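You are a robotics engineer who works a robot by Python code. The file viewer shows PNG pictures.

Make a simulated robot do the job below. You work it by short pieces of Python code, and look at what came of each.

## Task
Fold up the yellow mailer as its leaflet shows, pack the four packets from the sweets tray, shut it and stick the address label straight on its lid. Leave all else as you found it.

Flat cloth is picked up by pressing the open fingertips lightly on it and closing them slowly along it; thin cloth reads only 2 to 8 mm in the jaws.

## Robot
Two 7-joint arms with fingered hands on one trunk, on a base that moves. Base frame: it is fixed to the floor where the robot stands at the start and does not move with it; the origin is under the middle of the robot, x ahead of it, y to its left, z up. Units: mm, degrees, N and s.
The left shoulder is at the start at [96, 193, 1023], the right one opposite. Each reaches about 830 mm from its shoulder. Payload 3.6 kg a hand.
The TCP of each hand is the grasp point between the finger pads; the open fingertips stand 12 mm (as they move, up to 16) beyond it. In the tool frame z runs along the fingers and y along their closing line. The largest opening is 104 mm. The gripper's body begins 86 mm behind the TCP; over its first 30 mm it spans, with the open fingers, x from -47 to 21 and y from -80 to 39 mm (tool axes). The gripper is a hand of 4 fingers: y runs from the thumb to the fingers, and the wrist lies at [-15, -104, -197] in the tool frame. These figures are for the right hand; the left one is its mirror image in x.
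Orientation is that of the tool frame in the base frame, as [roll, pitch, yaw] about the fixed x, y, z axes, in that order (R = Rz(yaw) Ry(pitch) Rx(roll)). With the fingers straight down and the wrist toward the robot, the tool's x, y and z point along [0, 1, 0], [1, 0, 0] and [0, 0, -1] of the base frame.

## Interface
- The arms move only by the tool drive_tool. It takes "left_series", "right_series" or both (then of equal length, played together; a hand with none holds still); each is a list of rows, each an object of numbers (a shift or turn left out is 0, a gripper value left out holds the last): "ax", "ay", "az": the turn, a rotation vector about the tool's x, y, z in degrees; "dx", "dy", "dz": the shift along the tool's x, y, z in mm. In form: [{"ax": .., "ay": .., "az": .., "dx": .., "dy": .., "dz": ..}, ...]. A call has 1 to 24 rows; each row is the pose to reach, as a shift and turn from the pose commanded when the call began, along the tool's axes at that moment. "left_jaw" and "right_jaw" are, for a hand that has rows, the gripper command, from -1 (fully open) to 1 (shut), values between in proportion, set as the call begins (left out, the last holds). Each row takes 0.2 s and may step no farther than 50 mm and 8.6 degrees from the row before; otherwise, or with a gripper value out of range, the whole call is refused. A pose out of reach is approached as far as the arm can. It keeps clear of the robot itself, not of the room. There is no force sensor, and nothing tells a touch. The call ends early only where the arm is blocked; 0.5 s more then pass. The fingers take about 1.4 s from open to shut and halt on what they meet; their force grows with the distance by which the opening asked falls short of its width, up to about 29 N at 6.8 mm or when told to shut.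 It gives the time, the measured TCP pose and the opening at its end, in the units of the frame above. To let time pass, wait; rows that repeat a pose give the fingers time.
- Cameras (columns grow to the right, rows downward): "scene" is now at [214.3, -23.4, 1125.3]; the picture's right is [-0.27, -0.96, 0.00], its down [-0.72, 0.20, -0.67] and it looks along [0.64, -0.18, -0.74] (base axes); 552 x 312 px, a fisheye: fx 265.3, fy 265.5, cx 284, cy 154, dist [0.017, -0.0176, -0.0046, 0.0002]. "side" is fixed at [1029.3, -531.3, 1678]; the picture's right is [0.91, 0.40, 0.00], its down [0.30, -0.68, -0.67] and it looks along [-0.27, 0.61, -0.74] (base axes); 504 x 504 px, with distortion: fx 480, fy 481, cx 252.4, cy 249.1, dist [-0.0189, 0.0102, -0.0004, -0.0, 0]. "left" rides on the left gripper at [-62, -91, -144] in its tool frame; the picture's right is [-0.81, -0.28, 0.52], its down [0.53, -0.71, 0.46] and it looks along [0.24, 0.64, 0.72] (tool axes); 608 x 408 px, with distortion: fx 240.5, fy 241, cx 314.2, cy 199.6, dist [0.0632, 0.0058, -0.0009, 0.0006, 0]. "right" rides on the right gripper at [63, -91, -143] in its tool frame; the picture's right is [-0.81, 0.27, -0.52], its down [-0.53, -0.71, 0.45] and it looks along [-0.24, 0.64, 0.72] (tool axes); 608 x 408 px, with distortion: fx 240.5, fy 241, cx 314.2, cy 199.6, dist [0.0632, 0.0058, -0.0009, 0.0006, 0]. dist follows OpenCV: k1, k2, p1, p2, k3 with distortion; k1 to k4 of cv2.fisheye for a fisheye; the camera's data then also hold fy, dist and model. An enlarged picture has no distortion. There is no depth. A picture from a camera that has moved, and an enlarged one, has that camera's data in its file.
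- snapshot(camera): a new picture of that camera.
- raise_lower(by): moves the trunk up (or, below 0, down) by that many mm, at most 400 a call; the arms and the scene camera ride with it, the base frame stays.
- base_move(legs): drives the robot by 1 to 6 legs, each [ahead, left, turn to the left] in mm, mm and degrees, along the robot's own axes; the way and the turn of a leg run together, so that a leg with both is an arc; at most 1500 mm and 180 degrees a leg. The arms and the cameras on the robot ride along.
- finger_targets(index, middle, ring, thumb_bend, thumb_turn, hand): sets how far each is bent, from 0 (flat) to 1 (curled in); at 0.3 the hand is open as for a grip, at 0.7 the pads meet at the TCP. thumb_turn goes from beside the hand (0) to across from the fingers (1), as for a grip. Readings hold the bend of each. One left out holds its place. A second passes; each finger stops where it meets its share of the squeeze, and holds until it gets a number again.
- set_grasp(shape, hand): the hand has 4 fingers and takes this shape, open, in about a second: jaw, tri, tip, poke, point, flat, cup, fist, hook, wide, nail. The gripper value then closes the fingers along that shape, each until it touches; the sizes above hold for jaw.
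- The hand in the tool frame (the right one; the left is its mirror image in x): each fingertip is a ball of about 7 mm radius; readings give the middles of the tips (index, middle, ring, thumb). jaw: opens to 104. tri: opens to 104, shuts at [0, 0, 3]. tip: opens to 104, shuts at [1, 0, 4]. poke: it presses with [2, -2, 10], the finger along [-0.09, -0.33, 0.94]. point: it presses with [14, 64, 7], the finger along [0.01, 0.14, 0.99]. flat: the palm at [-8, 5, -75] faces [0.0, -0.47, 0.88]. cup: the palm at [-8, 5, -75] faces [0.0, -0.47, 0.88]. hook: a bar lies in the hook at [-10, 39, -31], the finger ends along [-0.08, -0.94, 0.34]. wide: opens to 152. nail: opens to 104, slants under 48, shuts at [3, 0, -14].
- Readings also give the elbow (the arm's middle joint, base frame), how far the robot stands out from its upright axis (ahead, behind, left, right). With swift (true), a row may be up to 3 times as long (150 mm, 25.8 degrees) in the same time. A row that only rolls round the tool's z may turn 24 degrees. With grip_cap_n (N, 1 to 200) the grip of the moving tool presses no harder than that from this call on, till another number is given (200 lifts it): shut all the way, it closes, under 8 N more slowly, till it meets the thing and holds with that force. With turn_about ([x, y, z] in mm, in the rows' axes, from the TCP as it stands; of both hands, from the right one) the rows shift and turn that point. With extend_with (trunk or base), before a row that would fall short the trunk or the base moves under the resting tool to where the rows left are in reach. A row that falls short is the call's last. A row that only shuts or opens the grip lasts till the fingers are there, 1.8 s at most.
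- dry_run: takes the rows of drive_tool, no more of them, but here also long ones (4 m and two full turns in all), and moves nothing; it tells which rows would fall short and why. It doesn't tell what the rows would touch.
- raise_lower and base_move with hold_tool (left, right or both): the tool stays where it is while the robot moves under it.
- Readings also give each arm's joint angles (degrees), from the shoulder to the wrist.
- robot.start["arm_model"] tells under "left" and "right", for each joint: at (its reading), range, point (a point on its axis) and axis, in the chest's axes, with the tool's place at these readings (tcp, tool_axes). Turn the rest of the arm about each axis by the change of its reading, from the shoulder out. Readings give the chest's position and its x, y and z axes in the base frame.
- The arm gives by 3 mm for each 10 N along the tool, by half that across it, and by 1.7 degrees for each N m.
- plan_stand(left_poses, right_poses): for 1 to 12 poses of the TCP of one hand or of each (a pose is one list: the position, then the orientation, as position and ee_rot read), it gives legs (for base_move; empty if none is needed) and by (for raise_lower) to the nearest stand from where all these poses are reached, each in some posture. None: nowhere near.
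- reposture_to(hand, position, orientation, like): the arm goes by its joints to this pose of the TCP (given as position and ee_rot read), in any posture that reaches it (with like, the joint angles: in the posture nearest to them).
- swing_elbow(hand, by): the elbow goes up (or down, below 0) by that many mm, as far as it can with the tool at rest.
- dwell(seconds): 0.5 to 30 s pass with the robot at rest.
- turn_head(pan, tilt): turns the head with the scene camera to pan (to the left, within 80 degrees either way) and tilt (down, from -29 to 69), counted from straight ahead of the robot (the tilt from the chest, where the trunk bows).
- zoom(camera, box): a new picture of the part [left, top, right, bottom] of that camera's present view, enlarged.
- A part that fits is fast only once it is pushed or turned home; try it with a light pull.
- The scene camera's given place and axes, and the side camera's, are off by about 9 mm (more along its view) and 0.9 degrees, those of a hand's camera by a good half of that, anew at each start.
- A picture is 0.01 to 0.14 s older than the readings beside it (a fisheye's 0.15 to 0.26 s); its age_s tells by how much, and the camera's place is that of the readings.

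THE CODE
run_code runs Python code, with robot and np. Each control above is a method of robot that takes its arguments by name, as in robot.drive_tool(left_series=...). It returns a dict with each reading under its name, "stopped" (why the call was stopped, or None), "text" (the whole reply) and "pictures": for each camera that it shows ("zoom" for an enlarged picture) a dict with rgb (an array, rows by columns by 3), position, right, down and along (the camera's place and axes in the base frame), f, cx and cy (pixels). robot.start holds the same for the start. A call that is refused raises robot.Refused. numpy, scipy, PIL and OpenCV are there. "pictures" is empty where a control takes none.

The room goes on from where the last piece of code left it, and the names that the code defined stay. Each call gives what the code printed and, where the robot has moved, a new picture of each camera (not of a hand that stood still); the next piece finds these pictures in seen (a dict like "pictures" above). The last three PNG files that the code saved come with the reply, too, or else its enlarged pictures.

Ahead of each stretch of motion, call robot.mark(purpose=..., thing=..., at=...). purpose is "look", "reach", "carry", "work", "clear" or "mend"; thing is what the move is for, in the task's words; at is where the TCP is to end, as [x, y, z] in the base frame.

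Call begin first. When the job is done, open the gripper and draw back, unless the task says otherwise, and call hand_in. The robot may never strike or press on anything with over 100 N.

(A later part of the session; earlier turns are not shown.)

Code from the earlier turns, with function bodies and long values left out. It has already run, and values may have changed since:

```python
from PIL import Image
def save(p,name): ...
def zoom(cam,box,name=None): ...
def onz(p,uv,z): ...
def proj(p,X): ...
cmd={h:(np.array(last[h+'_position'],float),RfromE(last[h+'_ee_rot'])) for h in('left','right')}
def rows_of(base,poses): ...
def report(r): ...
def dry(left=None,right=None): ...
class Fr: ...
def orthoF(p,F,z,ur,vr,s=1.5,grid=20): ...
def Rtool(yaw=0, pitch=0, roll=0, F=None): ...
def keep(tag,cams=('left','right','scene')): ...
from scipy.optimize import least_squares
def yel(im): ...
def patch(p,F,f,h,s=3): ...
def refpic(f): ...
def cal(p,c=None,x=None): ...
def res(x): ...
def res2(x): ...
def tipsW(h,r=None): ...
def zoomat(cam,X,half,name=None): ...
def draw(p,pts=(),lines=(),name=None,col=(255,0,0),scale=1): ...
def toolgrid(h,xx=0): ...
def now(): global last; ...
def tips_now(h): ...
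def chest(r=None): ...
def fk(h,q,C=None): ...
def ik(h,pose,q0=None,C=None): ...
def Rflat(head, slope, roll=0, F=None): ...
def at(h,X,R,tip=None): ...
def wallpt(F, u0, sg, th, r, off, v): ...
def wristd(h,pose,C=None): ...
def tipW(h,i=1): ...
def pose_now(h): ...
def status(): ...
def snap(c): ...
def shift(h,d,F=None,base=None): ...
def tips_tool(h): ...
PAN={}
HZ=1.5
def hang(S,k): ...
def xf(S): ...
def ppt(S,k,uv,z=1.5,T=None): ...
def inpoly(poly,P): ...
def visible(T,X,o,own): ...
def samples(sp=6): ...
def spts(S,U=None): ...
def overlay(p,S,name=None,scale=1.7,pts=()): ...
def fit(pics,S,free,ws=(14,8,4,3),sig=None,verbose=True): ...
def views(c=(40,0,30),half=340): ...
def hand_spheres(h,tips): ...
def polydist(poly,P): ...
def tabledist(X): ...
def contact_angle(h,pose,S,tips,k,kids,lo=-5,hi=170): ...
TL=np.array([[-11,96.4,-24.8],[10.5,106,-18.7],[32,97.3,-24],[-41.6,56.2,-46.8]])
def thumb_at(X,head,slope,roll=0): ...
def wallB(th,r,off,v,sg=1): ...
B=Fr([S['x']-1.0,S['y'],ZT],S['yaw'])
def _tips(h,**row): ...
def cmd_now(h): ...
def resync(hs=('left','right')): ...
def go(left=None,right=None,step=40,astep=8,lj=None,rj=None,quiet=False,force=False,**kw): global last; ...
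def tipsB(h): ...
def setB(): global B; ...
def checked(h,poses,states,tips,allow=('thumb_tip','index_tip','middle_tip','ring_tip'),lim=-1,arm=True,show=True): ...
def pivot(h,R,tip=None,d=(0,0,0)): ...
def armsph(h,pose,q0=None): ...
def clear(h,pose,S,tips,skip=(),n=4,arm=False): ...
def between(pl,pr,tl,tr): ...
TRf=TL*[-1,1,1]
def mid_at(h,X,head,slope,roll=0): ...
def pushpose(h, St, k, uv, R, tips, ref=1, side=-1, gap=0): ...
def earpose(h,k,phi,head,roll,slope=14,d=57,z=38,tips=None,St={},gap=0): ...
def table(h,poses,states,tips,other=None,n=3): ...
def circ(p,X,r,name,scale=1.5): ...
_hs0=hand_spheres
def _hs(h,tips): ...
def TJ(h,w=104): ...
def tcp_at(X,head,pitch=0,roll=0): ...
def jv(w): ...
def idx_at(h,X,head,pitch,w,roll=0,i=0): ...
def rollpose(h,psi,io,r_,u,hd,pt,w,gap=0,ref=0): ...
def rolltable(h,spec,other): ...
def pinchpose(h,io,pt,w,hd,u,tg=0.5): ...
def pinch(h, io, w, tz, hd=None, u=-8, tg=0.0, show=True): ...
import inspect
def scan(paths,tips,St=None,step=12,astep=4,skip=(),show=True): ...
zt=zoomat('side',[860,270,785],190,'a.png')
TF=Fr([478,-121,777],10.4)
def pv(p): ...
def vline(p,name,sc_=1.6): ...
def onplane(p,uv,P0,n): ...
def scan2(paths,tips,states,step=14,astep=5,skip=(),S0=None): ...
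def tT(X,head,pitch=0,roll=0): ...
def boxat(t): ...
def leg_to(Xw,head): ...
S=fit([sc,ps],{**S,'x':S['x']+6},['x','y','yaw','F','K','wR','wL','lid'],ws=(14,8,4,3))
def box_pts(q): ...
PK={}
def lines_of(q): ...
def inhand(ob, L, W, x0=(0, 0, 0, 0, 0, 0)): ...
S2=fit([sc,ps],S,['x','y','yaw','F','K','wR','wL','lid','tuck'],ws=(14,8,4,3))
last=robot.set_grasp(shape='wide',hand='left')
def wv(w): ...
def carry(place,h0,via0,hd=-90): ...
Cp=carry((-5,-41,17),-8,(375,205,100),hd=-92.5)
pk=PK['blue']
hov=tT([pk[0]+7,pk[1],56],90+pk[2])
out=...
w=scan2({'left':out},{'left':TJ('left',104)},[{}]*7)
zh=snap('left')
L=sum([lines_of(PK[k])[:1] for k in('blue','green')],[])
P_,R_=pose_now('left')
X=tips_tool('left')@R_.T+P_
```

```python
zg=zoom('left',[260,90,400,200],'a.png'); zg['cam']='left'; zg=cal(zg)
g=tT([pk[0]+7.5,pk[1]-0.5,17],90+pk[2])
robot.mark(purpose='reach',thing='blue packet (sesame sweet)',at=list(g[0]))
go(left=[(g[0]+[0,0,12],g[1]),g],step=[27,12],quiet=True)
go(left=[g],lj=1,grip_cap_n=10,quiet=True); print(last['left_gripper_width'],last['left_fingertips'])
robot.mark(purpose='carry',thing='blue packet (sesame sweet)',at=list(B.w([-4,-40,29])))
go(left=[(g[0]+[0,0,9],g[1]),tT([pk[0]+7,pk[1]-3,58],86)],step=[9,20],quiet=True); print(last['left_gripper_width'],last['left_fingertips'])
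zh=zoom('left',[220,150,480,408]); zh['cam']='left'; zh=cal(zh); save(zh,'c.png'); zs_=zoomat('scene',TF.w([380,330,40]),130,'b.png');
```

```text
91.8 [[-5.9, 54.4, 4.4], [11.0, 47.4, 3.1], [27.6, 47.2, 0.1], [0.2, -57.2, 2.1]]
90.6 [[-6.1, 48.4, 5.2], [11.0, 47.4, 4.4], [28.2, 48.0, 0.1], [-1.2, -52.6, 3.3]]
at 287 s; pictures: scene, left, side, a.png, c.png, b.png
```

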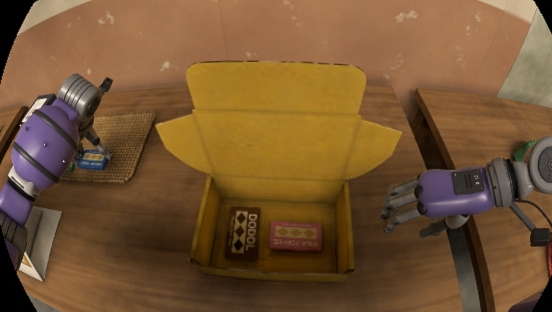

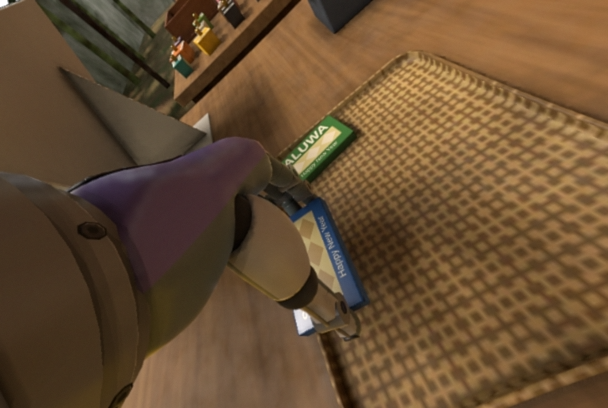

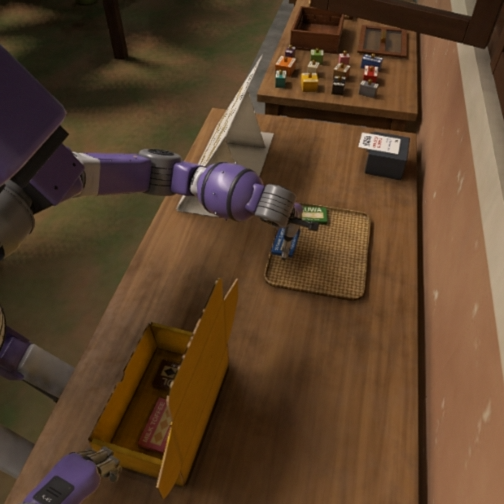

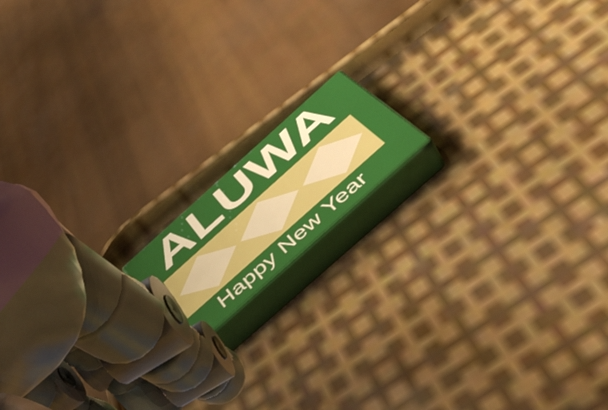

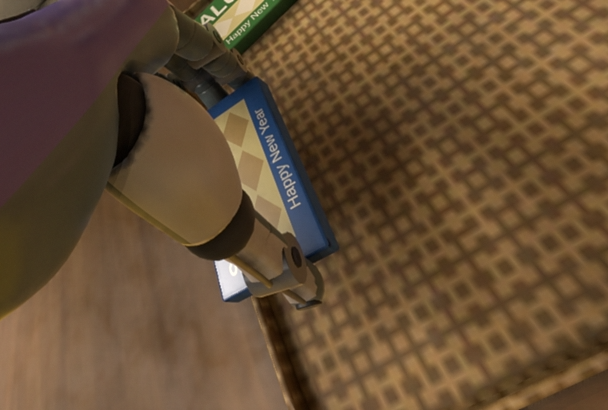

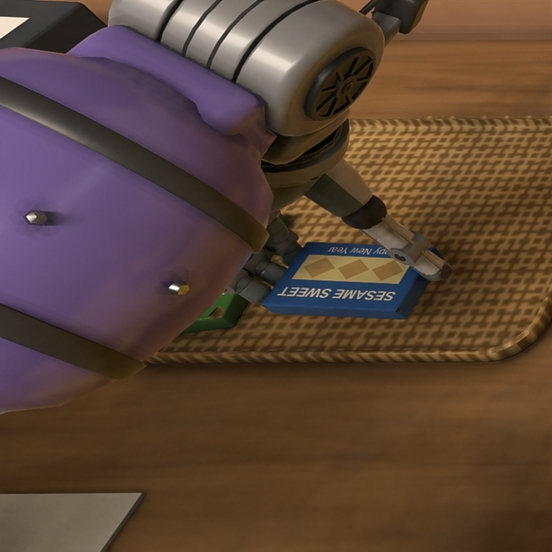

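```python
zh=zoom('left',[220,150,480,408]); zh['cam']='left'; zh=cal(zh); zs_=zoomat('scene',TF.w([380,330,40]),130)
xh=inhand([(zh,(-1,1),(255,77)),(zh,(-1,-1),(329,246)),(zh,(1,-1),(223,299)),(zs_,(-1,1),(305,241)),(zs_,(1,-1),(398,308)),(zs_,(1,1),(265,302))],51,90)
sc=zoomat('scene',B.w([0,0,20]),150)
Image.fromarray(orthoF(sc,B,15.5,(-100,100),(-140,140),s=3,grid=20)).save('a.png')
Image.fromarray(orthoF(zg,TF,16,(330,490),(400,530),s=4,grid=10)).save('b.png')
Image.fromarray(orthoF(zt,TF,16,(335,495),(402,532),s=4,grid=10)).save('c.png')
```

```text
[10.4 -1.4  1.9  0.9 -3.5 -1.3] [ 0.3 -1.  -0.2 -0.4  0.8  4.8  2.9 -0.5 -0.8  0.1 -1.9  2.2]
at 287 s; pictures: a.png, b.png, c.png
```

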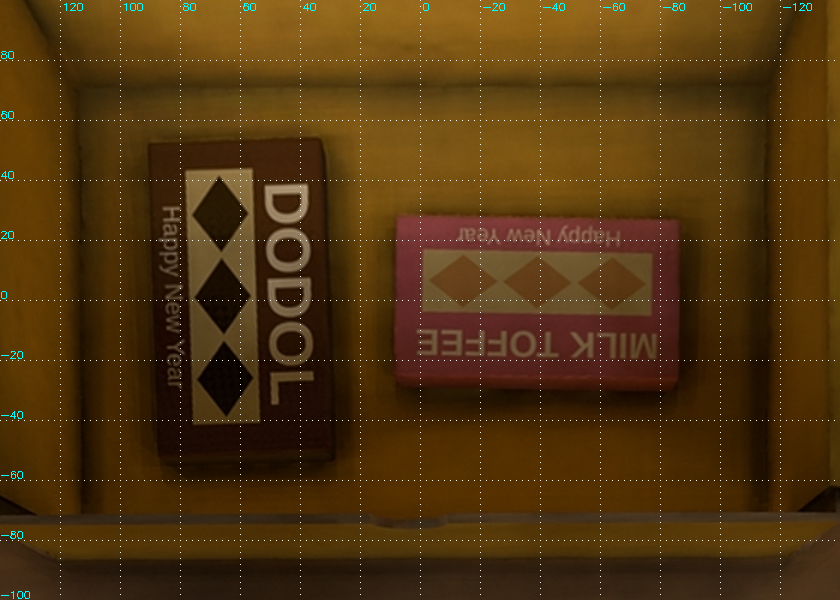

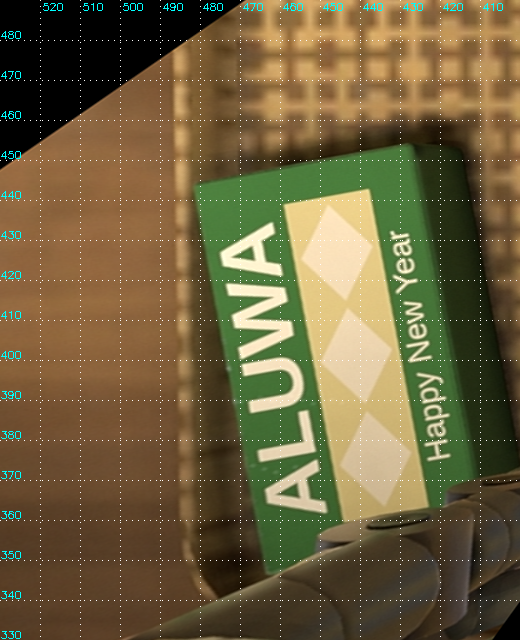

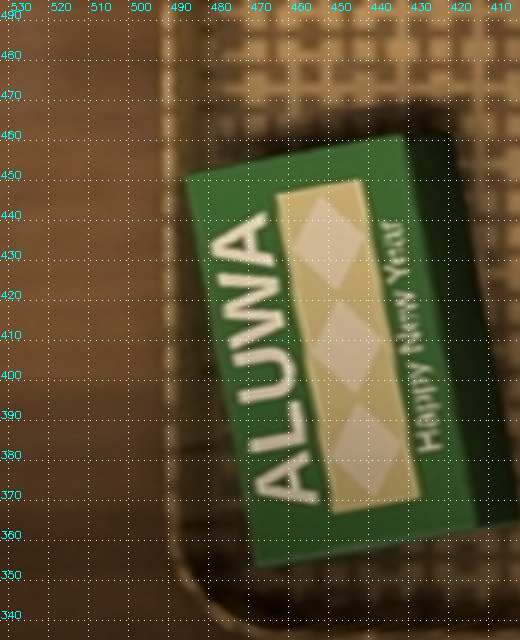

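```python
for z_ in(10,14,18,22,26): print(z_,TF.l(onz(zh,(267,340),777+z_)),TF.l(onz(zs_,(400,357),777+z_)))
u,v,z=-9,-40.5,30
C1=[tT([362,285,88],68),tT([330,240,110],25),tT([248,150,126],-35)]
C2=[tcp_at([-22,105,126],-78),tcp_at([u-3,v+4,116],-91),tcp_at([u,v,75],-91),tcp_at([u,v,z+12],-91),tcp_at([u,v,z],-91)]
w=scan2({'left':C1+C2},{'left':TJ('left',90)},[{}]*8); assert w['left']>6
go(left=C1,step=42,astep=8.4,quiet=True); go(left=C2,step=[42,38,26,20,7],astep=8.4); print(tipsB('left'))
sc=zoomat('scene',B.w([0,0,40]),170,'a.png'); save(zoom('left',[220,150,480,408]),'c.png')
```

```text
10 [329.1 242.4  10. ] [330.4 275.6  10. ]
14 [331.2 241.7  14. ] [328.  271.9  14. ]
18 [333.2 241.   18. ] [325.6 268.1  18. ]
22 [335.3 240.3  22. ] [323.2 264.4  22. ]
26 [337.3 239.5  26. ] [320.7 260.6  26. ]
0 l [362. 285.  88.] [(52.4, 'table', 'middle_tip'), (88.2, 'leaflet', 'forearm'), (123.8, 'wL', 'wrist'), (188.8, 'lid', 'wrist')] 414
1 l [330. 240. 110.] [(77.3, 'table', 'middle_tip'), (87.2, 'leaflet', 'forearm'), (99.2, 'wL', 'cam'), (159.8, 'lid', 'cam')] 348
2 l [248. 150. 126.] [(78.9, 'wL', 'index'), (96.9, 'leaflet', 'forearm'), (98.1, 'table', 'middle_tip'), (137.7, 'pL', 'index_tip')] 306
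3 l [206. -44. 126.] [(25.2, 'wL', 'ring'), (26.1, 'pL', 'middle_tip'), (26.1, 'sL', 'middle_tip'), (26.4, 'iL', 'middle_tip')] 271
4 l [ 208. -186.  116.] [(24.8, 'iL', 'thumb_tip'), (24.8, 'pL', 'thumb_tip'), (25.7, 'sL', 'thumb_tip'), (28.9, 'eFL', 'thumb_tip')] 316
5 l [ 211. -190.   75.] [(11.6, 'iR', 'middle'), (11.6, 'pR', 'middle'), (18.2, 'sR', 'middle'), (19.9, 'eKR', 'middle')] 331
6 l [ 211. -190.   42.] [(9.0, 'iR', 'middle'), (9.1, 'pR', 'middle'), (14.4, 'eKR', 'middle'), (15.1, 'eFR', 'middle')] 344
7 l [ 211. -190.   30.] [(9.0, 'iR', 'middle'), (13.3, 'eKR', 'middle'), (13.9, 'base', 'middle_tip'), (14.4, 'eFR', 'middle')] 349
t=294.3 stopped=None
 left: [ 717.9 -269.9  808.4] rot [179.8   0.1   6.2] err [-2.2  0.2  1.4] 0.2deg w=91.8 q=[-66. 147.  62. 121.  72. -30.  -3.] elbow [ 658.   90. 1126.]
 right: [ 718.  -436.7  910.6] rot [169.8  -0.1 177.4] err [-2.4 -1.9 -1.4] 0.2deg w=49.6 q=[ 34.  99. -29. 139. 121. -32. -58.] elbow [ 564. -783. 1202.]
 TEXT: ["left joints allow a turn about the tool's z of: [0.0, 0.0]"]
[[-16.  -87.5  25.7]
 [  0.2 -86.5  27.7]
 [ 17.3 -86.5  31.7]
 [ -9.5  14.5  28. ]]
at 294 s; pictures: scene, left, side, a.png, c.png
```

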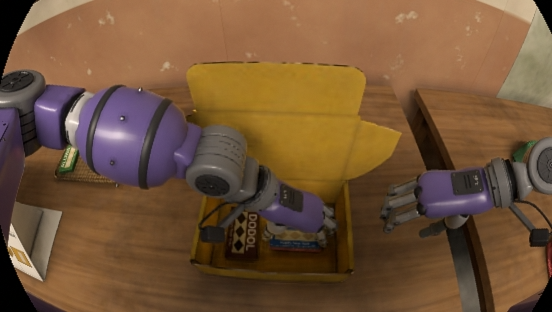

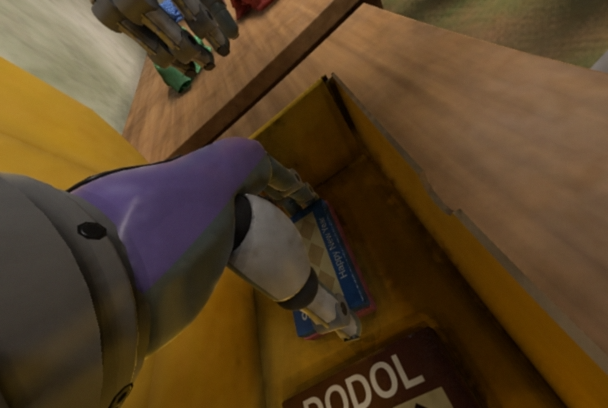

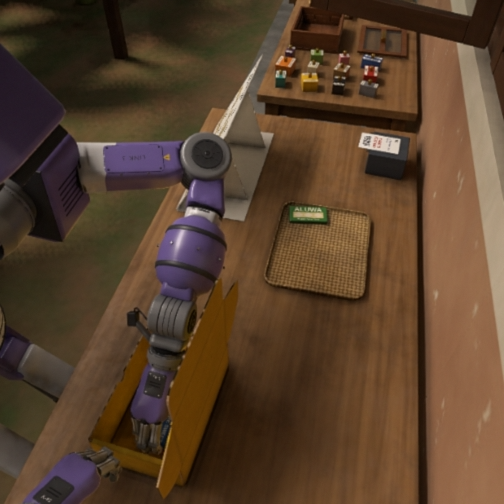

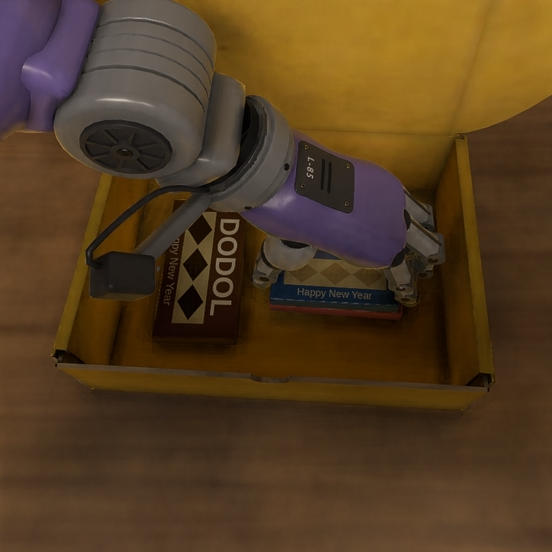

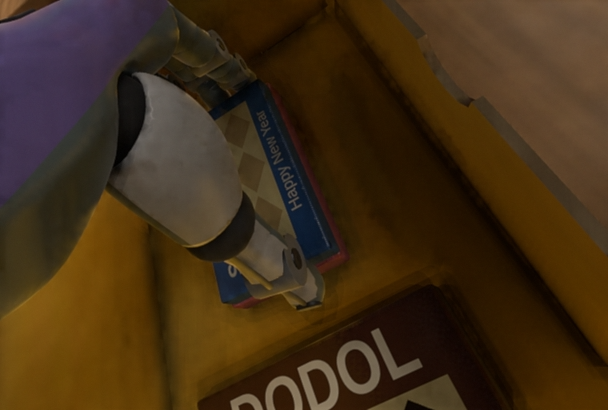

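```python
robot.mark(purpose='clear',thing='blue packet (sesame sweet)',at=list(B.w([-10,-36,112])))
go(left=[cmd['left']],lj=wv(100),quiet=True)
pk=PK['green']; gF=Fr(TF.w([401,446,0]),10.4+10.5)
def gpose(x,y,z): return (gF.w([x,y,z]),Rtool(90,0,0,gF))
hov=gpose(-11,-8,52)
out=[tcp_at([-9,-39,48],-91),tcp_at([-8,-36,112],-90),tcp_at([-8,110,124],-80),tT([268,165,122],-40),tT([345,290,108],25),tT([385,400,82],80),hov]
dry(out[:2]); dry(out[:4]); dry(out[:6])
save(zoomat('side',TF.w([150,500,130]),330),'a.png')
```

```text
every row is in reach
left fingertips at the last pose, as now bent (base frame): [[722.0, -321.0, 885.0], [739.0, -321.0, 885.0], [756.0, -319.0, 889.0], [713.0, -208.0, 887.0]]
every row is in reach
left fingertips at the last pose, as now bent (base frame): [[757.0, 57.0, 895.0], [767.0, 71.0, 895.0], [775.0, 86.0, 899.0], [661.0, 118.0, 897.0]]
every row is in reach
left fingertips at the last pose, as now bent (base frame): [[790.0, 397.0, 855.0], [773.0, 399.0, 855.0], [756.0, 399.0, 859.0], [786.0, 284.0, 857.0]]
at 296 s; pictures: scene, left, side, a.png
```

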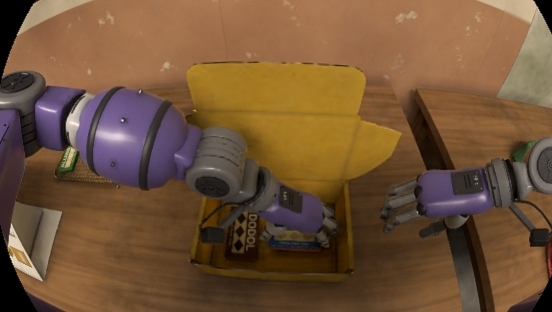

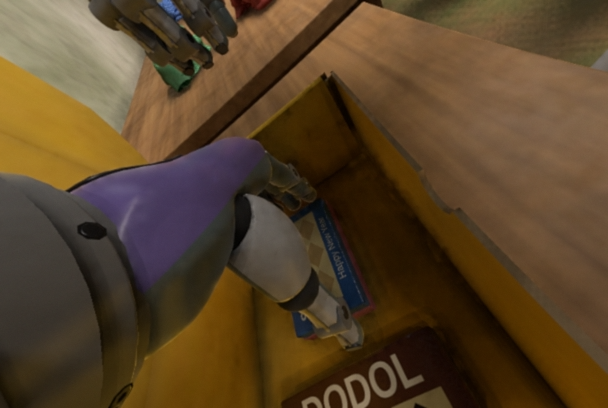

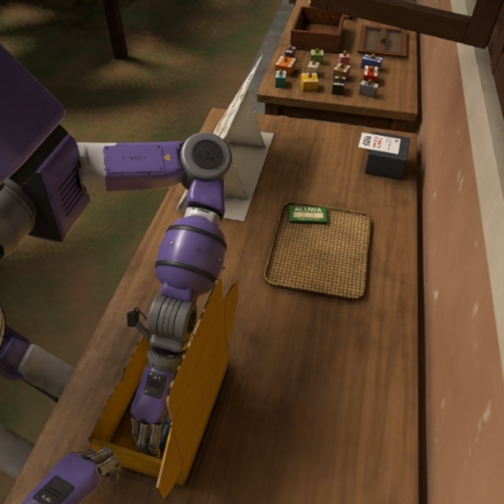

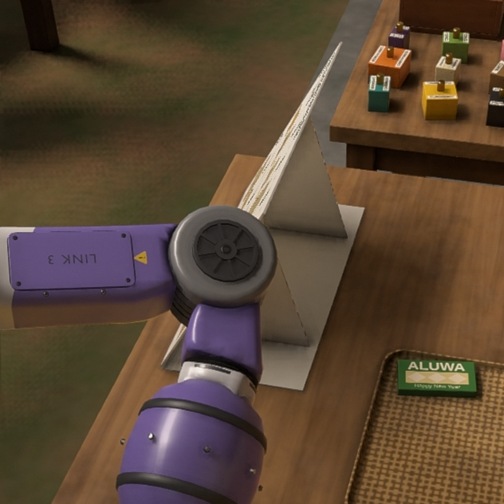

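```python
go(left=out[:2],step=[18,36],quiet=True); print(TF.l(last['left_elbow']))
robot.mark(purpose='reach',thing='green packet (aluwa)',at=list(hov[0]))
go(left=[tcp_at([-12,110,124],-82),tT([262,165,122],-42)],lj=wv(76),step=45,astep=8.4); print(TF.l(last['left_elbow']))
print(scan2({'left':out[4:]},{'left':TJ('left',76)},[{}]*3))
```

```text
[210.4 192.3 403.7]
t=299.6 stopped=None
 left: [705.2  88.  900.3] rot [179.9   0.1  58.7] err [-0.7 -0.6  1.3] 0.3deg w=76.3 q=[-38.  80.  56. 122.  95. -48. -24.] elbow [ 341.  198. 1138.]
 right: [ 717.9 -436.5  910.6] rot [169.8  -0.1 177.4] err [-2.5 -1.7 -1.4] 0.2deg w=49.6 q=[ 34.  99. -29. 138. 120. -32. -58.] elbow [ 564. -783. 1202.]
 TEXT: ["left joints allow a turn about the tool's z of: [180.0, -150.0]"]
[-77.4 338.1 360.6]
0 l [345. 290. 108.] [(68.6, 'leaflet', 'forearm'), (93.7, 'table', 'middle_tip'), (98.1, 'wL', 'index'), (163.1, 'pL', 'index_tip')] 390
1 l [385. 400.  82.] [(48.5, 'leaflet', 'forearm'), (67.7, 'table', 'middle_tip'), (150.8, 'wL', 'cam'), (214.0, 'lid', 'cam')] 505
2 l [392. 436.  52.] [(37.7, 'table', 'middle_tip'), (55.7, 'leaflet', 'forearm'), (218.9, 'wL', 'forearm'), (278.2, 'tuck', 'forearm')] 564
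{'left': 37.7}
at 300 s; pictures: scene, left, side
```

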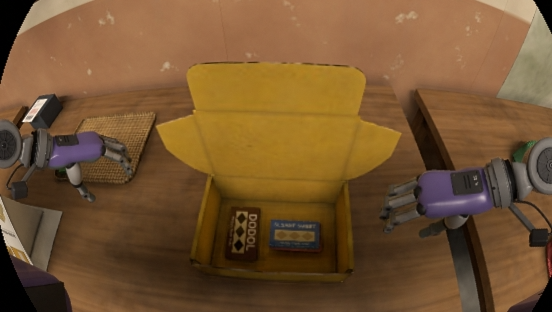

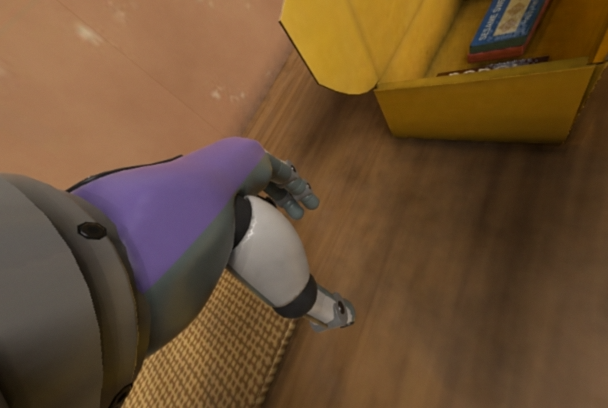

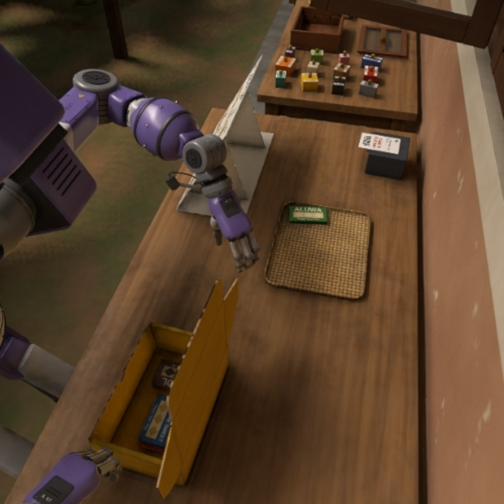

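```python
hov=gpose(-11,-3,42)
go(left=[tT([345,280,108],28),tT([385,395,80],82),hov],step=45,astep=8.4); print(TF.l(last['left_elbow']))
zh=zoom('left',[230,130,450,350]); zh['cam']='left'; zh=cal(zh)
P_,R_=pose_now('left'); X=tips_tool('left')@R_.T+P_; print(gF.l(X))
gq=[401,446,10.5,100.5,55.6,16]
draw(zh,pts=X,lines=lines_of(gq)[:1]+[[TF.w([a_,489.5,12.5]) for a_ in(350,420,500)]],name='c.png',col=(0,255,255),scale=1.6);
```

```text
t=304.0 stopped=None
 left: [782.7 382.6 819.8] rot [ 179.9    0.  -159.1] err [ 0.  -0.7  0.8] 0.1deg w=76.3 q=[-61. 127.  49.  51.  78. -66. 109.] elbow [ 573.  165. 1148.]
 right: [ 717.9 -436.6  910.5] rot [169.8  -0.1 177.4] err [-2.5 -1.8 -1.5] 0.2deg w=49.6 q=[ 33.  99. -29. 138. 120. -32. -58.] elbow [ 564. -783. 1202.]
 TEXT: ["left joints allow a turn about the tool's z of: [70.0, -10.0]"]
[144.7 263.9 370.7]
[[ -4.9  40.5  37.1]
 [-21.4  39.3  37.1]
 [-39.1  40.6  41.1]
 [-10.9 -51.4  37.7]]
at 304 s; pictures: scene, left, side, c.png
```

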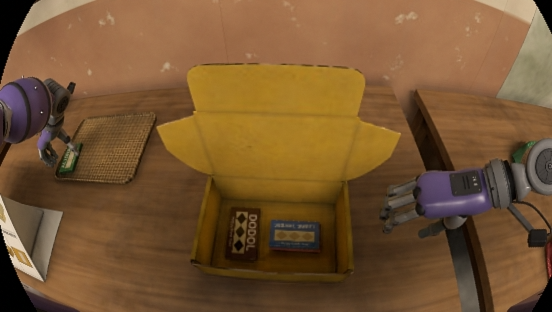

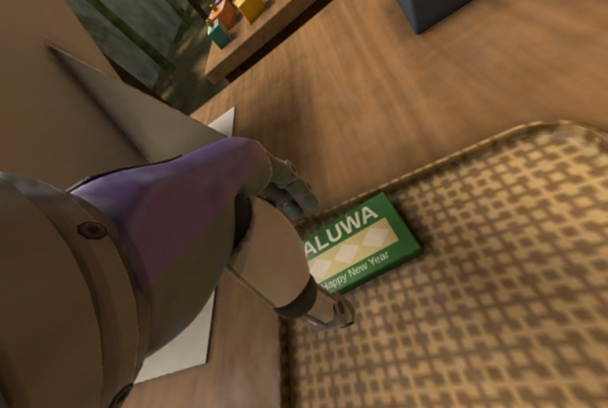

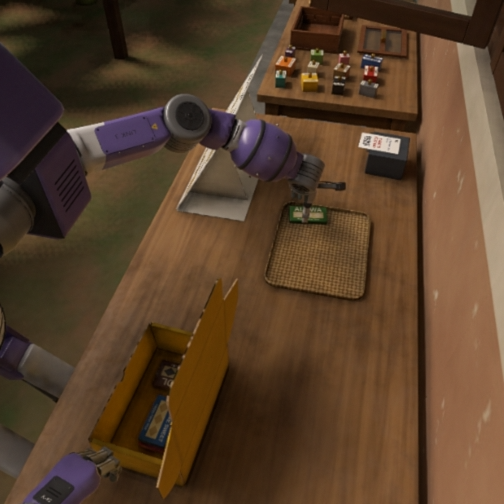

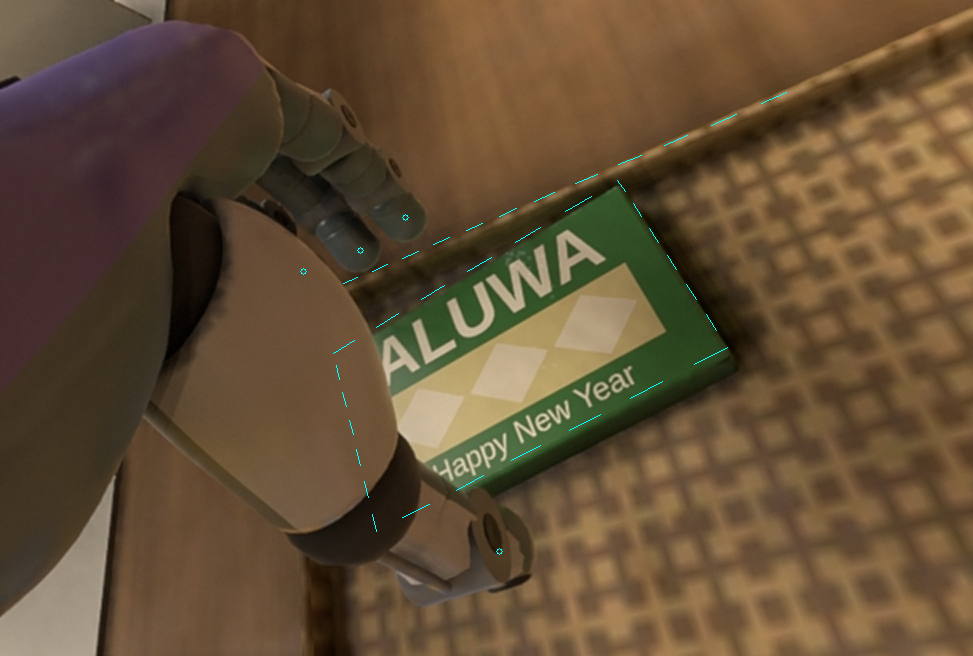

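```python
g=gpose(-11,-9.5,17.5)
robot.mark(purpose='reach',thing='green packet (aluwa)',at=list(g[0]))
go(left=[gpose(-11,-9.5,30),g],step=[12,7],quiet=True); status(); print(gF.l(tips_now('left')))
save(zoom('left',[230,130,450,350]),'a.png')
go(left=[gpose(-11,-8,17.5)],lj=1,grip_cap_n=10,quiet=True); print(last['left_gripper_width'],last['left_fingertips'])
robot.mark(purpose='carry',thing='green packet (aluwa)',at=list(B.w([-10,60,29])))
go(left=[gpose(-11,-10,27),gpose(-12,-20,58)],step=[10,20],quiet=True); print(last['left_gripper_width'],last['left_fingertips'])
zh=zoom('left',[230,130,450,350]); zh['cam']='left'; zh=cal(zh); save(zh,'c.png'); zs_=zoomat('scene',TF.w([390,430,40]),130,'b.png');
```

```text
left pos [786.4 375.4 795. ] err [ 1.4 -1.9  0.5] rot err [ 0.4  0.2 -0. ] tip err [ 1.5 -2.   1.4]
right pos [ 716.7 -436.5  910.6] err [-3.7 -1.7 -1.4] rot err [0.1 0.4 0.1] tip err [-3.7 -1.7 -1.3]
[[ -4.8  34.9  14. ]
 [-21.8  35.   14. ]
 [-38.6  36.1  18. ]
 [-10.6 -56.   15. ]]
65.4 [[-6.2, 38.8, 3.9], [10.4, 39.3, 4.5], [28.2, 38.1, -0.1], [0.0, -40.1, 3.3]]
38.3 [[-6.1, 24.1, 2.8], [11.4, 26.6, 3.0], [28.7, 26.2, -0.5], [-0.9, -18.4, 0.8]]
at 308 s; pictures: scene, left, side, a.png, c.png, b.png
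```

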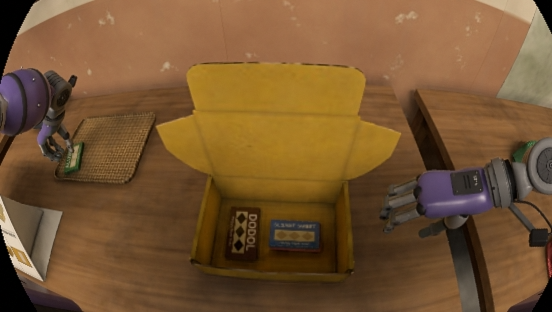

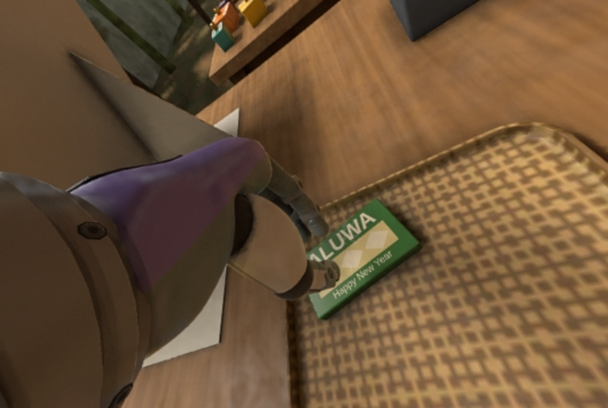

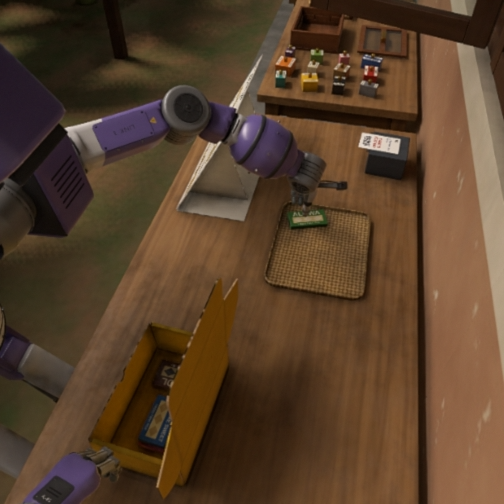

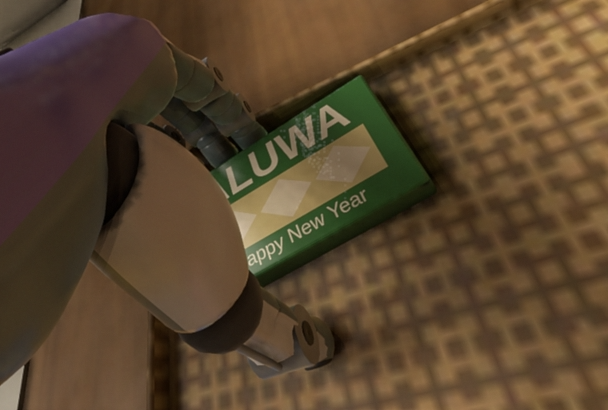

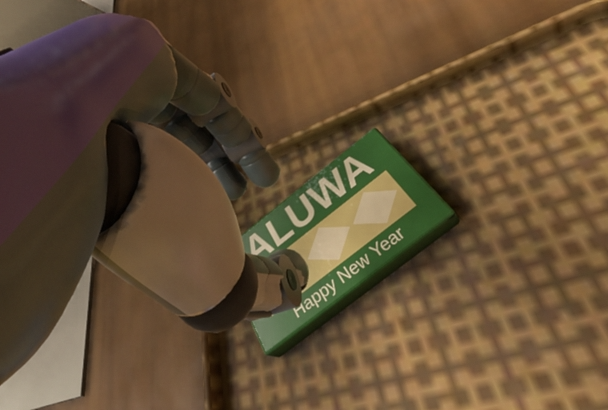

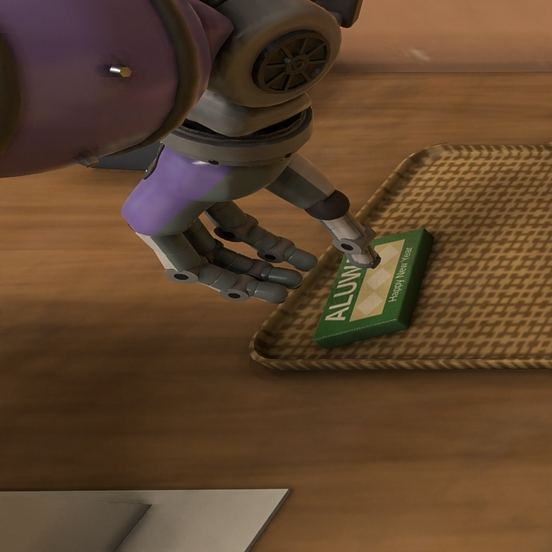

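```python
zh=zoom('left',[230,130,450,350]); zh['cam']='left'; zh=cal(zh)
for uv in((376,128),(457,214),(268,350)): print(TF.l(onz(zh,uv,793)))
ob=[(1,(376,128)),(2,(457,214)),(3,(268,350))]
so=least_squares(lambda x:np.concatenate([proj(zh,box_pts(np.r_[x,100.5,55.6,16])[i])-uv for i,uv in ob]),[401,430,10]); print(so.x,so.fun)
gq=np.r_[so.x,100.5,55.6,16]
draw(zh,lines=lines_of(gq)[:1],name='c.png',col=(0,255,255),scale=1.5);
```

```text
[439.1 469.5  16. ]
[458.2 417.3  16. ]
[365.2 385.8  16. ]
[401.9 427.7  19.1] [ 1.8 -2.4  0.2 -1.5 -3.   2.8]
at 308 s; pictures: c.png
```

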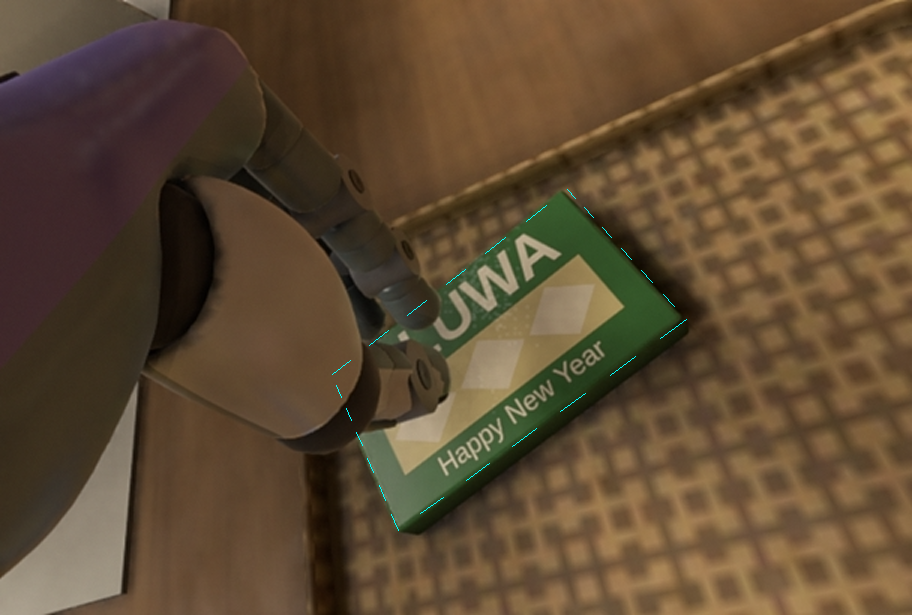

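```python
gF=Fr(TF.w([gq[0],gq[1],0]),10.4+17.5)
g=gpose(-4,0,17)
robot.mark(purpose='mend',thing='green packet (aluwa)',at=list(g[0]))
dry([gpose(-4,0,40),g])
go(left=[gpose(-4,0,42)],lj=wv(78),step=5,astep=2,quiet=True); print(last['left_gripper_width'])
assert last['left_gripper_width']>70
go(left=[gpose(-4,0,28),g],step=[14,11],quiet=True); print(gF.l(tips_now('left')))
go(left=[g],lj=1,grip_cap_n=10,quiet=True); print(last['left_gripper_width'],last['left_fingertips'])
assert 48<last['left_gripper_width']<59
robot.mark(purpose='carry',thing='green packet (aluwa)',at=list(B.w([-10,60,29])))
go(left=[gpose(-4,0,26),gpose(-6,-8,58)],step=[10,20],quiet=True); print(last['left_gripper_width'],last['left_fingertips'])
zh=zoom('left',[230,130,450,350]); zh['cam']='left'; zh=cal(zh); save(zh,'c.png'); zs_=zoomat('scene',TF.w([390,430,40]),130,'b.png');
```

```text
every row is in reach
left fingertips at the last pose, as now bent (base frame): [[795.0, 379.0, 789.0], [777.0, 376.0, 790.0], [762.0, 369.0, 794.0], [797.0, 362.0, 791.0]]
77.2
[[  2.2  45.   12. ]
 [-15.2  46.3  13. ]
 [-31.8  47.1  17. ]
 [ -3.5 -47.1  14. ]]
53.7 [[-5.7, 34.0, 3.5], [10.9, 32.6, 3.7], [28.1, 32.0, -0.3], [1.0, -36.4, 2.8]]
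50.9 [[-5.6, 33.5, 4.0], [10.9, 32.5, 4.5], [27.7, 30.8, -0.5], [-1.0, -33.0, 3.0]]
at 314 s; pictures: scene, left, side, c.png, b.png
```

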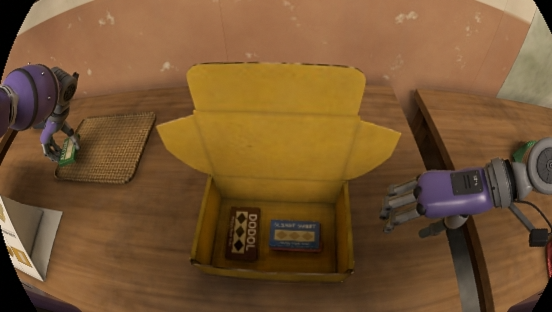

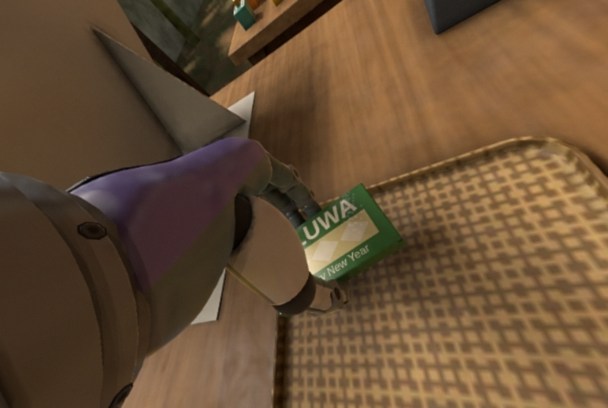

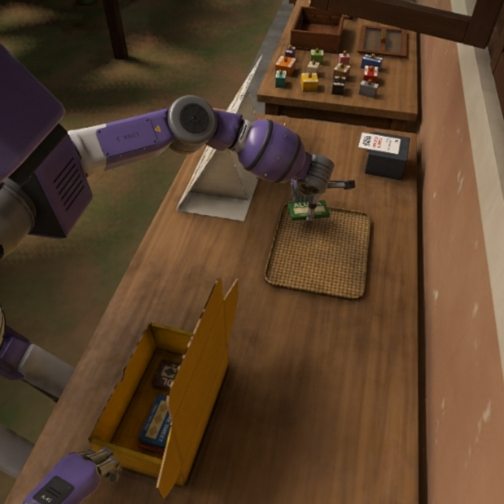

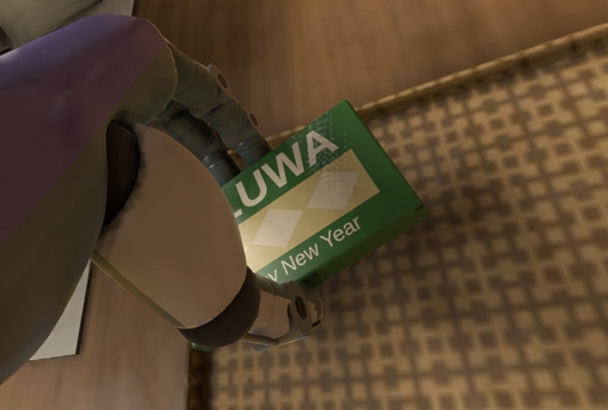

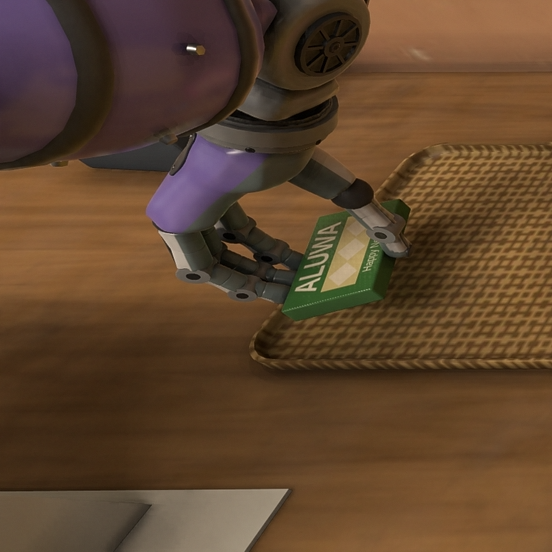

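```python
xh=inhand([(zh,(-1,1),(345,99)),(zh,(-1,-1),(421,205)),(zs_,(1,1),(282,311)),(zs_,(1,-1),(371,289)),(zs_,(-1,1),(321,216))],100.5,55.6)
u,v,z=1-xh[0]-1,59.5+xh[1],15.5+xh[2]+12.5
print(u,v,z)
assert abs(u)<9 and 26<z<34
C1=[tT([385,385,85],82),tT([345,280,108],28),tT([250,160,126],-42)]
C2=[tcp_at([-16,130,124],-84),tcp_at([u-4,v+3,116],-89),tcp_at([u,v,75],-89),tcp_at([u,v,z+12],-89),tcp_at([u,v,z],-89)]
w=scan2({'left':C1+C2},{'left':TJ('left',56)},[{}]*8); assert w['left']>6
go(left=C1,step=42,astep=8.4,quiet=True); print(TF.l(last['left_elbow'])); go(left=C2,step=[42,36,26,20,7],astep=8.4); print(tipsB('left'))
sc=zoomat('scene',B.w([0,0,40]),170,'a.png'); save(zoom('left',[220,150,480,408]),'c.png')
```

```text
[-1.7  0.5  2.8  1.9 -0.9 -4.7] [ 0.2  3.   0.6 -0.2 -0.4  2.9 -0.1 -0.3 -5.5 -0.8]
1.735732232296344 60.04686319927606 30.75898529847773
0 l [385. 385.  85.] [(47.5, 'table', 'middle_tip'), (72.9, 'leaflet', 'forearm'), (206.7, 'wL', 'forearm'), (266.5, 'tuck', 'forearm')] 499
1 l [345. 280. 108.] [(63.8, 'leaflet', 'forearm'), (72.1, 'table', 'middle_tip'), (135.6, 'wL', 'cam'), (198.1, 'lid', 'cam')] 383
2 l [250. 160. 126.] [(78.4, 'leaflet', 'forearm'), (92.2, 'wL', 'middle'), (94.2, 'table', 'middle_tip'), (152.5, 'pL', 'index')] 329
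3 l [214. -20. 124.] [(22.4, 'pL', 'middle_tip'), (22.5, 'sL', 'middle_tip'), (22.7, 'iL', 'middle_tip'), (31.9, 'wL', 'ring')] 296
4 l [224. -87. 116.] [(18.8, 'iL', 'thumb_tip'), (18.8, 'pL', 'thumb_tip'), (19.4, 'sL', 'thumb_tip'), (30.4, 'eFL', 'thumb_tip')] 310
5 l [228. -91.  75.] [(13.1, 'iL', 'thumb_tip'), (13.1, 'pL', 'thumb_tip'), (14.9, 'eFL', 'thumb_tip'), (17.2, 'eKL', 'thumb_tip')] 327
6 l [228. -91.  43.] [(11.8, 'iL', 'thumb'), (11.8, 'pL', 'thumb'), (12.6, 'eFL', 'thumb'), (16.4, 'eKL', 'thumb')] 339
7 l [228. -91.  31.] [(11.2, 'iL', 'thumb'), (11.4, 'pL', 'thumb'), (11.6, 'eFL', 'thumb'), (12.8, 'base', 'middle_tip')] 345
[-92.3 333.  328.7]
t=321.3 stopped=None
 left: [ 718.  -169.5  809.1] rot [179.9   0.    8.3] err [-0.2 -0.5  1.3] 0.2deg w=50.6 q=[-48. 138.  40. 122. 102. -15. -35.] elbow [ 618.  132. 1199.]
 right: [ 718.2 -436.7  910.7] rot [169.8  -0.1 177.4] err [-2.2 -1.9 -1.3] 0.2deg w=49.6 q=[ 34. 100. -29. 139. 121. -31. -59.] elbow [ 565. -785. 1200.]
 TEXT: ["left joints allow a turn about the tool's z of: [60.0, 0.0]"]
[[-1.1 28.  26.5]
 [16.1 29.  26.5]
 [31.3 30.2 30.6]
 [ 2.9 95.  27.2]]
at 321 s; pictures: scene, left, side, a.png, c.png
```

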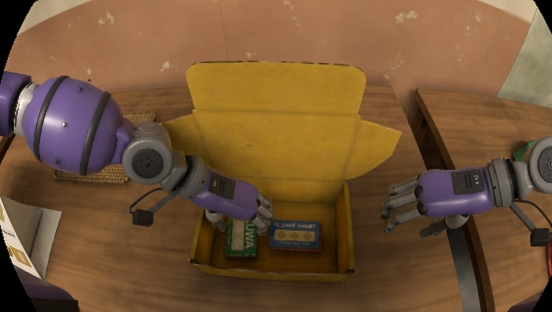

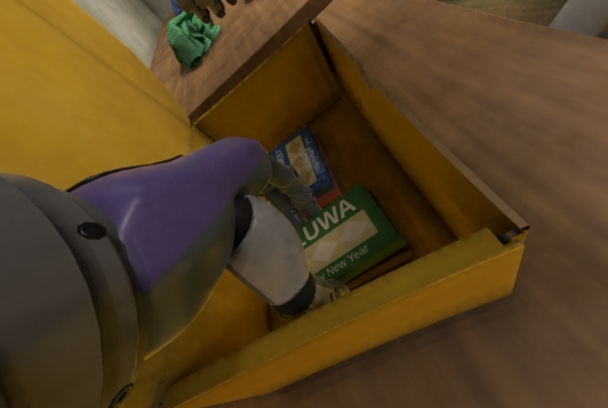

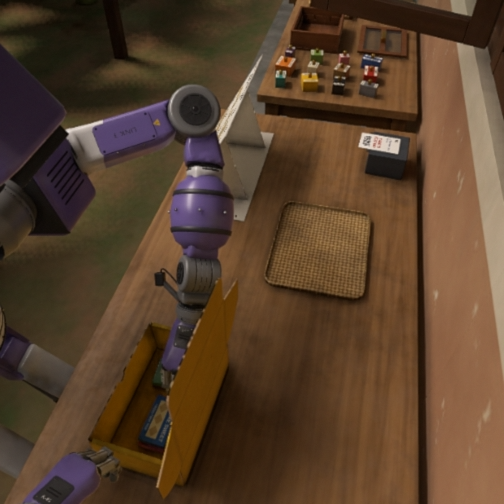

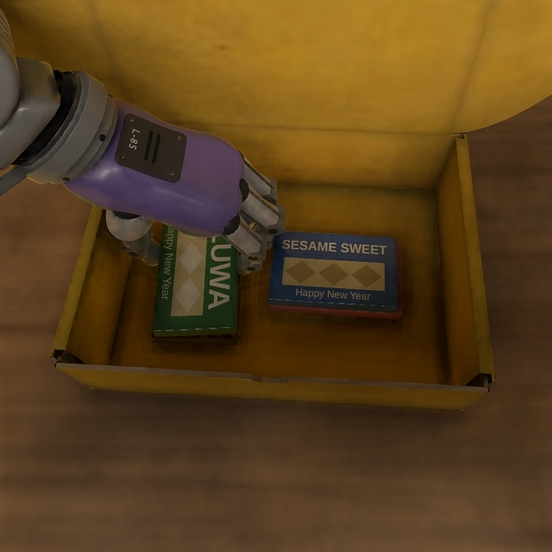

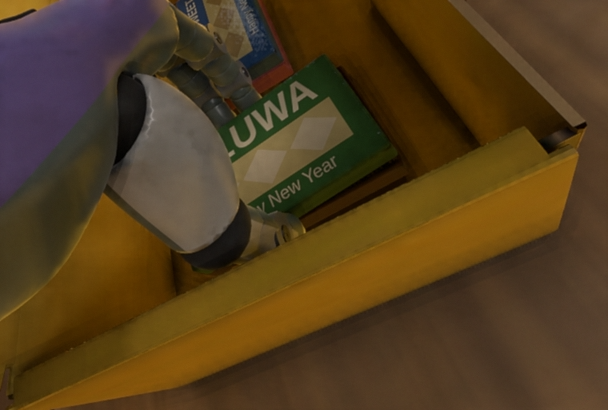

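```python
p=tcp_at([u,v,z-1.5],-89)
go(left=[p],quiet=True)
robot.mark(purpose='clear',thing='green packet (aluwa)',at=list(B.w([-30,195,135])))
go(left=[p],lj=wv(63),quiet=True)
out=[tcp_at([u,v-1,50],-89),tcp_at([-4,58,112],-89),tcp_at([-18,130,126],-85,4),tcp_at([-30,205,135],-80,10)]
go(left=out,step=[18,36,40,40])
sc,ps=views((20,0,120),300); S=fit([sc,ps],S,['x','y','yaw','F','K','wR','wL','lid','tuck'],ws=(8,4,3)); setB()
overlay(sc,S,'a.png')
for k in('lid','tuck','wL','F'): print(k,np.round(PAN[k][3],1).tolist())
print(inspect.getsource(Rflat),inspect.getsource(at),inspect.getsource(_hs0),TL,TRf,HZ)
```

```text
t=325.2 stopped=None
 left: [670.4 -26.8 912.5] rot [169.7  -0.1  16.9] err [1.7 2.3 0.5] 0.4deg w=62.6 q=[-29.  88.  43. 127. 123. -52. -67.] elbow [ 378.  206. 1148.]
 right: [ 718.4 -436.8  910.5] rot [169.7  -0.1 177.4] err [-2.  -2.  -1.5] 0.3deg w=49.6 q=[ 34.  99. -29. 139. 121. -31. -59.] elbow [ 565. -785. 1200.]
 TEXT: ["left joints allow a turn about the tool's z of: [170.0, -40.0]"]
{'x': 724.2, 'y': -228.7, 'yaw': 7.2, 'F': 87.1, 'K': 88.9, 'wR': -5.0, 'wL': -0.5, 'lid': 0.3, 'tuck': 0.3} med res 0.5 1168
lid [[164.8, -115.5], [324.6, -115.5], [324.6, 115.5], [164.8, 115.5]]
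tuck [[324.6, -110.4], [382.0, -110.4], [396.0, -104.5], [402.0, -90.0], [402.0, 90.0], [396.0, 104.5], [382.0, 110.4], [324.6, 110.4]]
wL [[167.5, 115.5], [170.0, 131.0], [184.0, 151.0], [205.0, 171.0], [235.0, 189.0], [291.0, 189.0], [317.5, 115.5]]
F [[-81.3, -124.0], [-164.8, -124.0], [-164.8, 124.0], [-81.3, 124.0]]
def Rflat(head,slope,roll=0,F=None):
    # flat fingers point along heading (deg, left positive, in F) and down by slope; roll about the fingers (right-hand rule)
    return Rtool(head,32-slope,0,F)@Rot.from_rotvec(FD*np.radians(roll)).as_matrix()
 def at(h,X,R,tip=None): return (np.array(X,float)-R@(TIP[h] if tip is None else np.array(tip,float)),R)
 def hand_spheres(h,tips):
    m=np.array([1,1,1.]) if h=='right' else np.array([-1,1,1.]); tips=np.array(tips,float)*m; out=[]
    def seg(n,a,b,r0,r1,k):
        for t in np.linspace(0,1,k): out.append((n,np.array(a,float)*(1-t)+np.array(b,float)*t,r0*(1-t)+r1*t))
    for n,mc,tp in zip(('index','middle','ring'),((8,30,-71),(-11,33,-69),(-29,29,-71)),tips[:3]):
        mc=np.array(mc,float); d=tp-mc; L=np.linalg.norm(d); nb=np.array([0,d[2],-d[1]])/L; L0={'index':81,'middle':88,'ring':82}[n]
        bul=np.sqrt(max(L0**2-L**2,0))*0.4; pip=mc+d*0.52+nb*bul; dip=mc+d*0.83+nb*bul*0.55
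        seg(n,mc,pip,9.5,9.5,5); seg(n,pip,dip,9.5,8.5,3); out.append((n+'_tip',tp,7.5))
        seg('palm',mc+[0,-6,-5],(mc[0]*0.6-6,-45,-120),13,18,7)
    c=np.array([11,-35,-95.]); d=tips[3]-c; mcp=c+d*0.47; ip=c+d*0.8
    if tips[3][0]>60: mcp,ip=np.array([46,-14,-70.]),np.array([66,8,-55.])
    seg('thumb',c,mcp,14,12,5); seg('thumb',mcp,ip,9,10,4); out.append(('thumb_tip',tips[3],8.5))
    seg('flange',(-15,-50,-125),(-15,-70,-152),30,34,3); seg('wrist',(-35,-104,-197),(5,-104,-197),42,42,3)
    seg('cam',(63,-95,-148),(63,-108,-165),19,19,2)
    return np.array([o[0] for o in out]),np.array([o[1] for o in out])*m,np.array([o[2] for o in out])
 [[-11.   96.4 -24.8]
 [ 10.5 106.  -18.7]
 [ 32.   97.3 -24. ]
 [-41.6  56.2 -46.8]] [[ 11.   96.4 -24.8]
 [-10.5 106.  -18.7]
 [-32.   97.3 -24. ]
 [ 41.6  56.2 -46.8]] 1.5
at 325 s; pictures: scene, left, side, a.png
```

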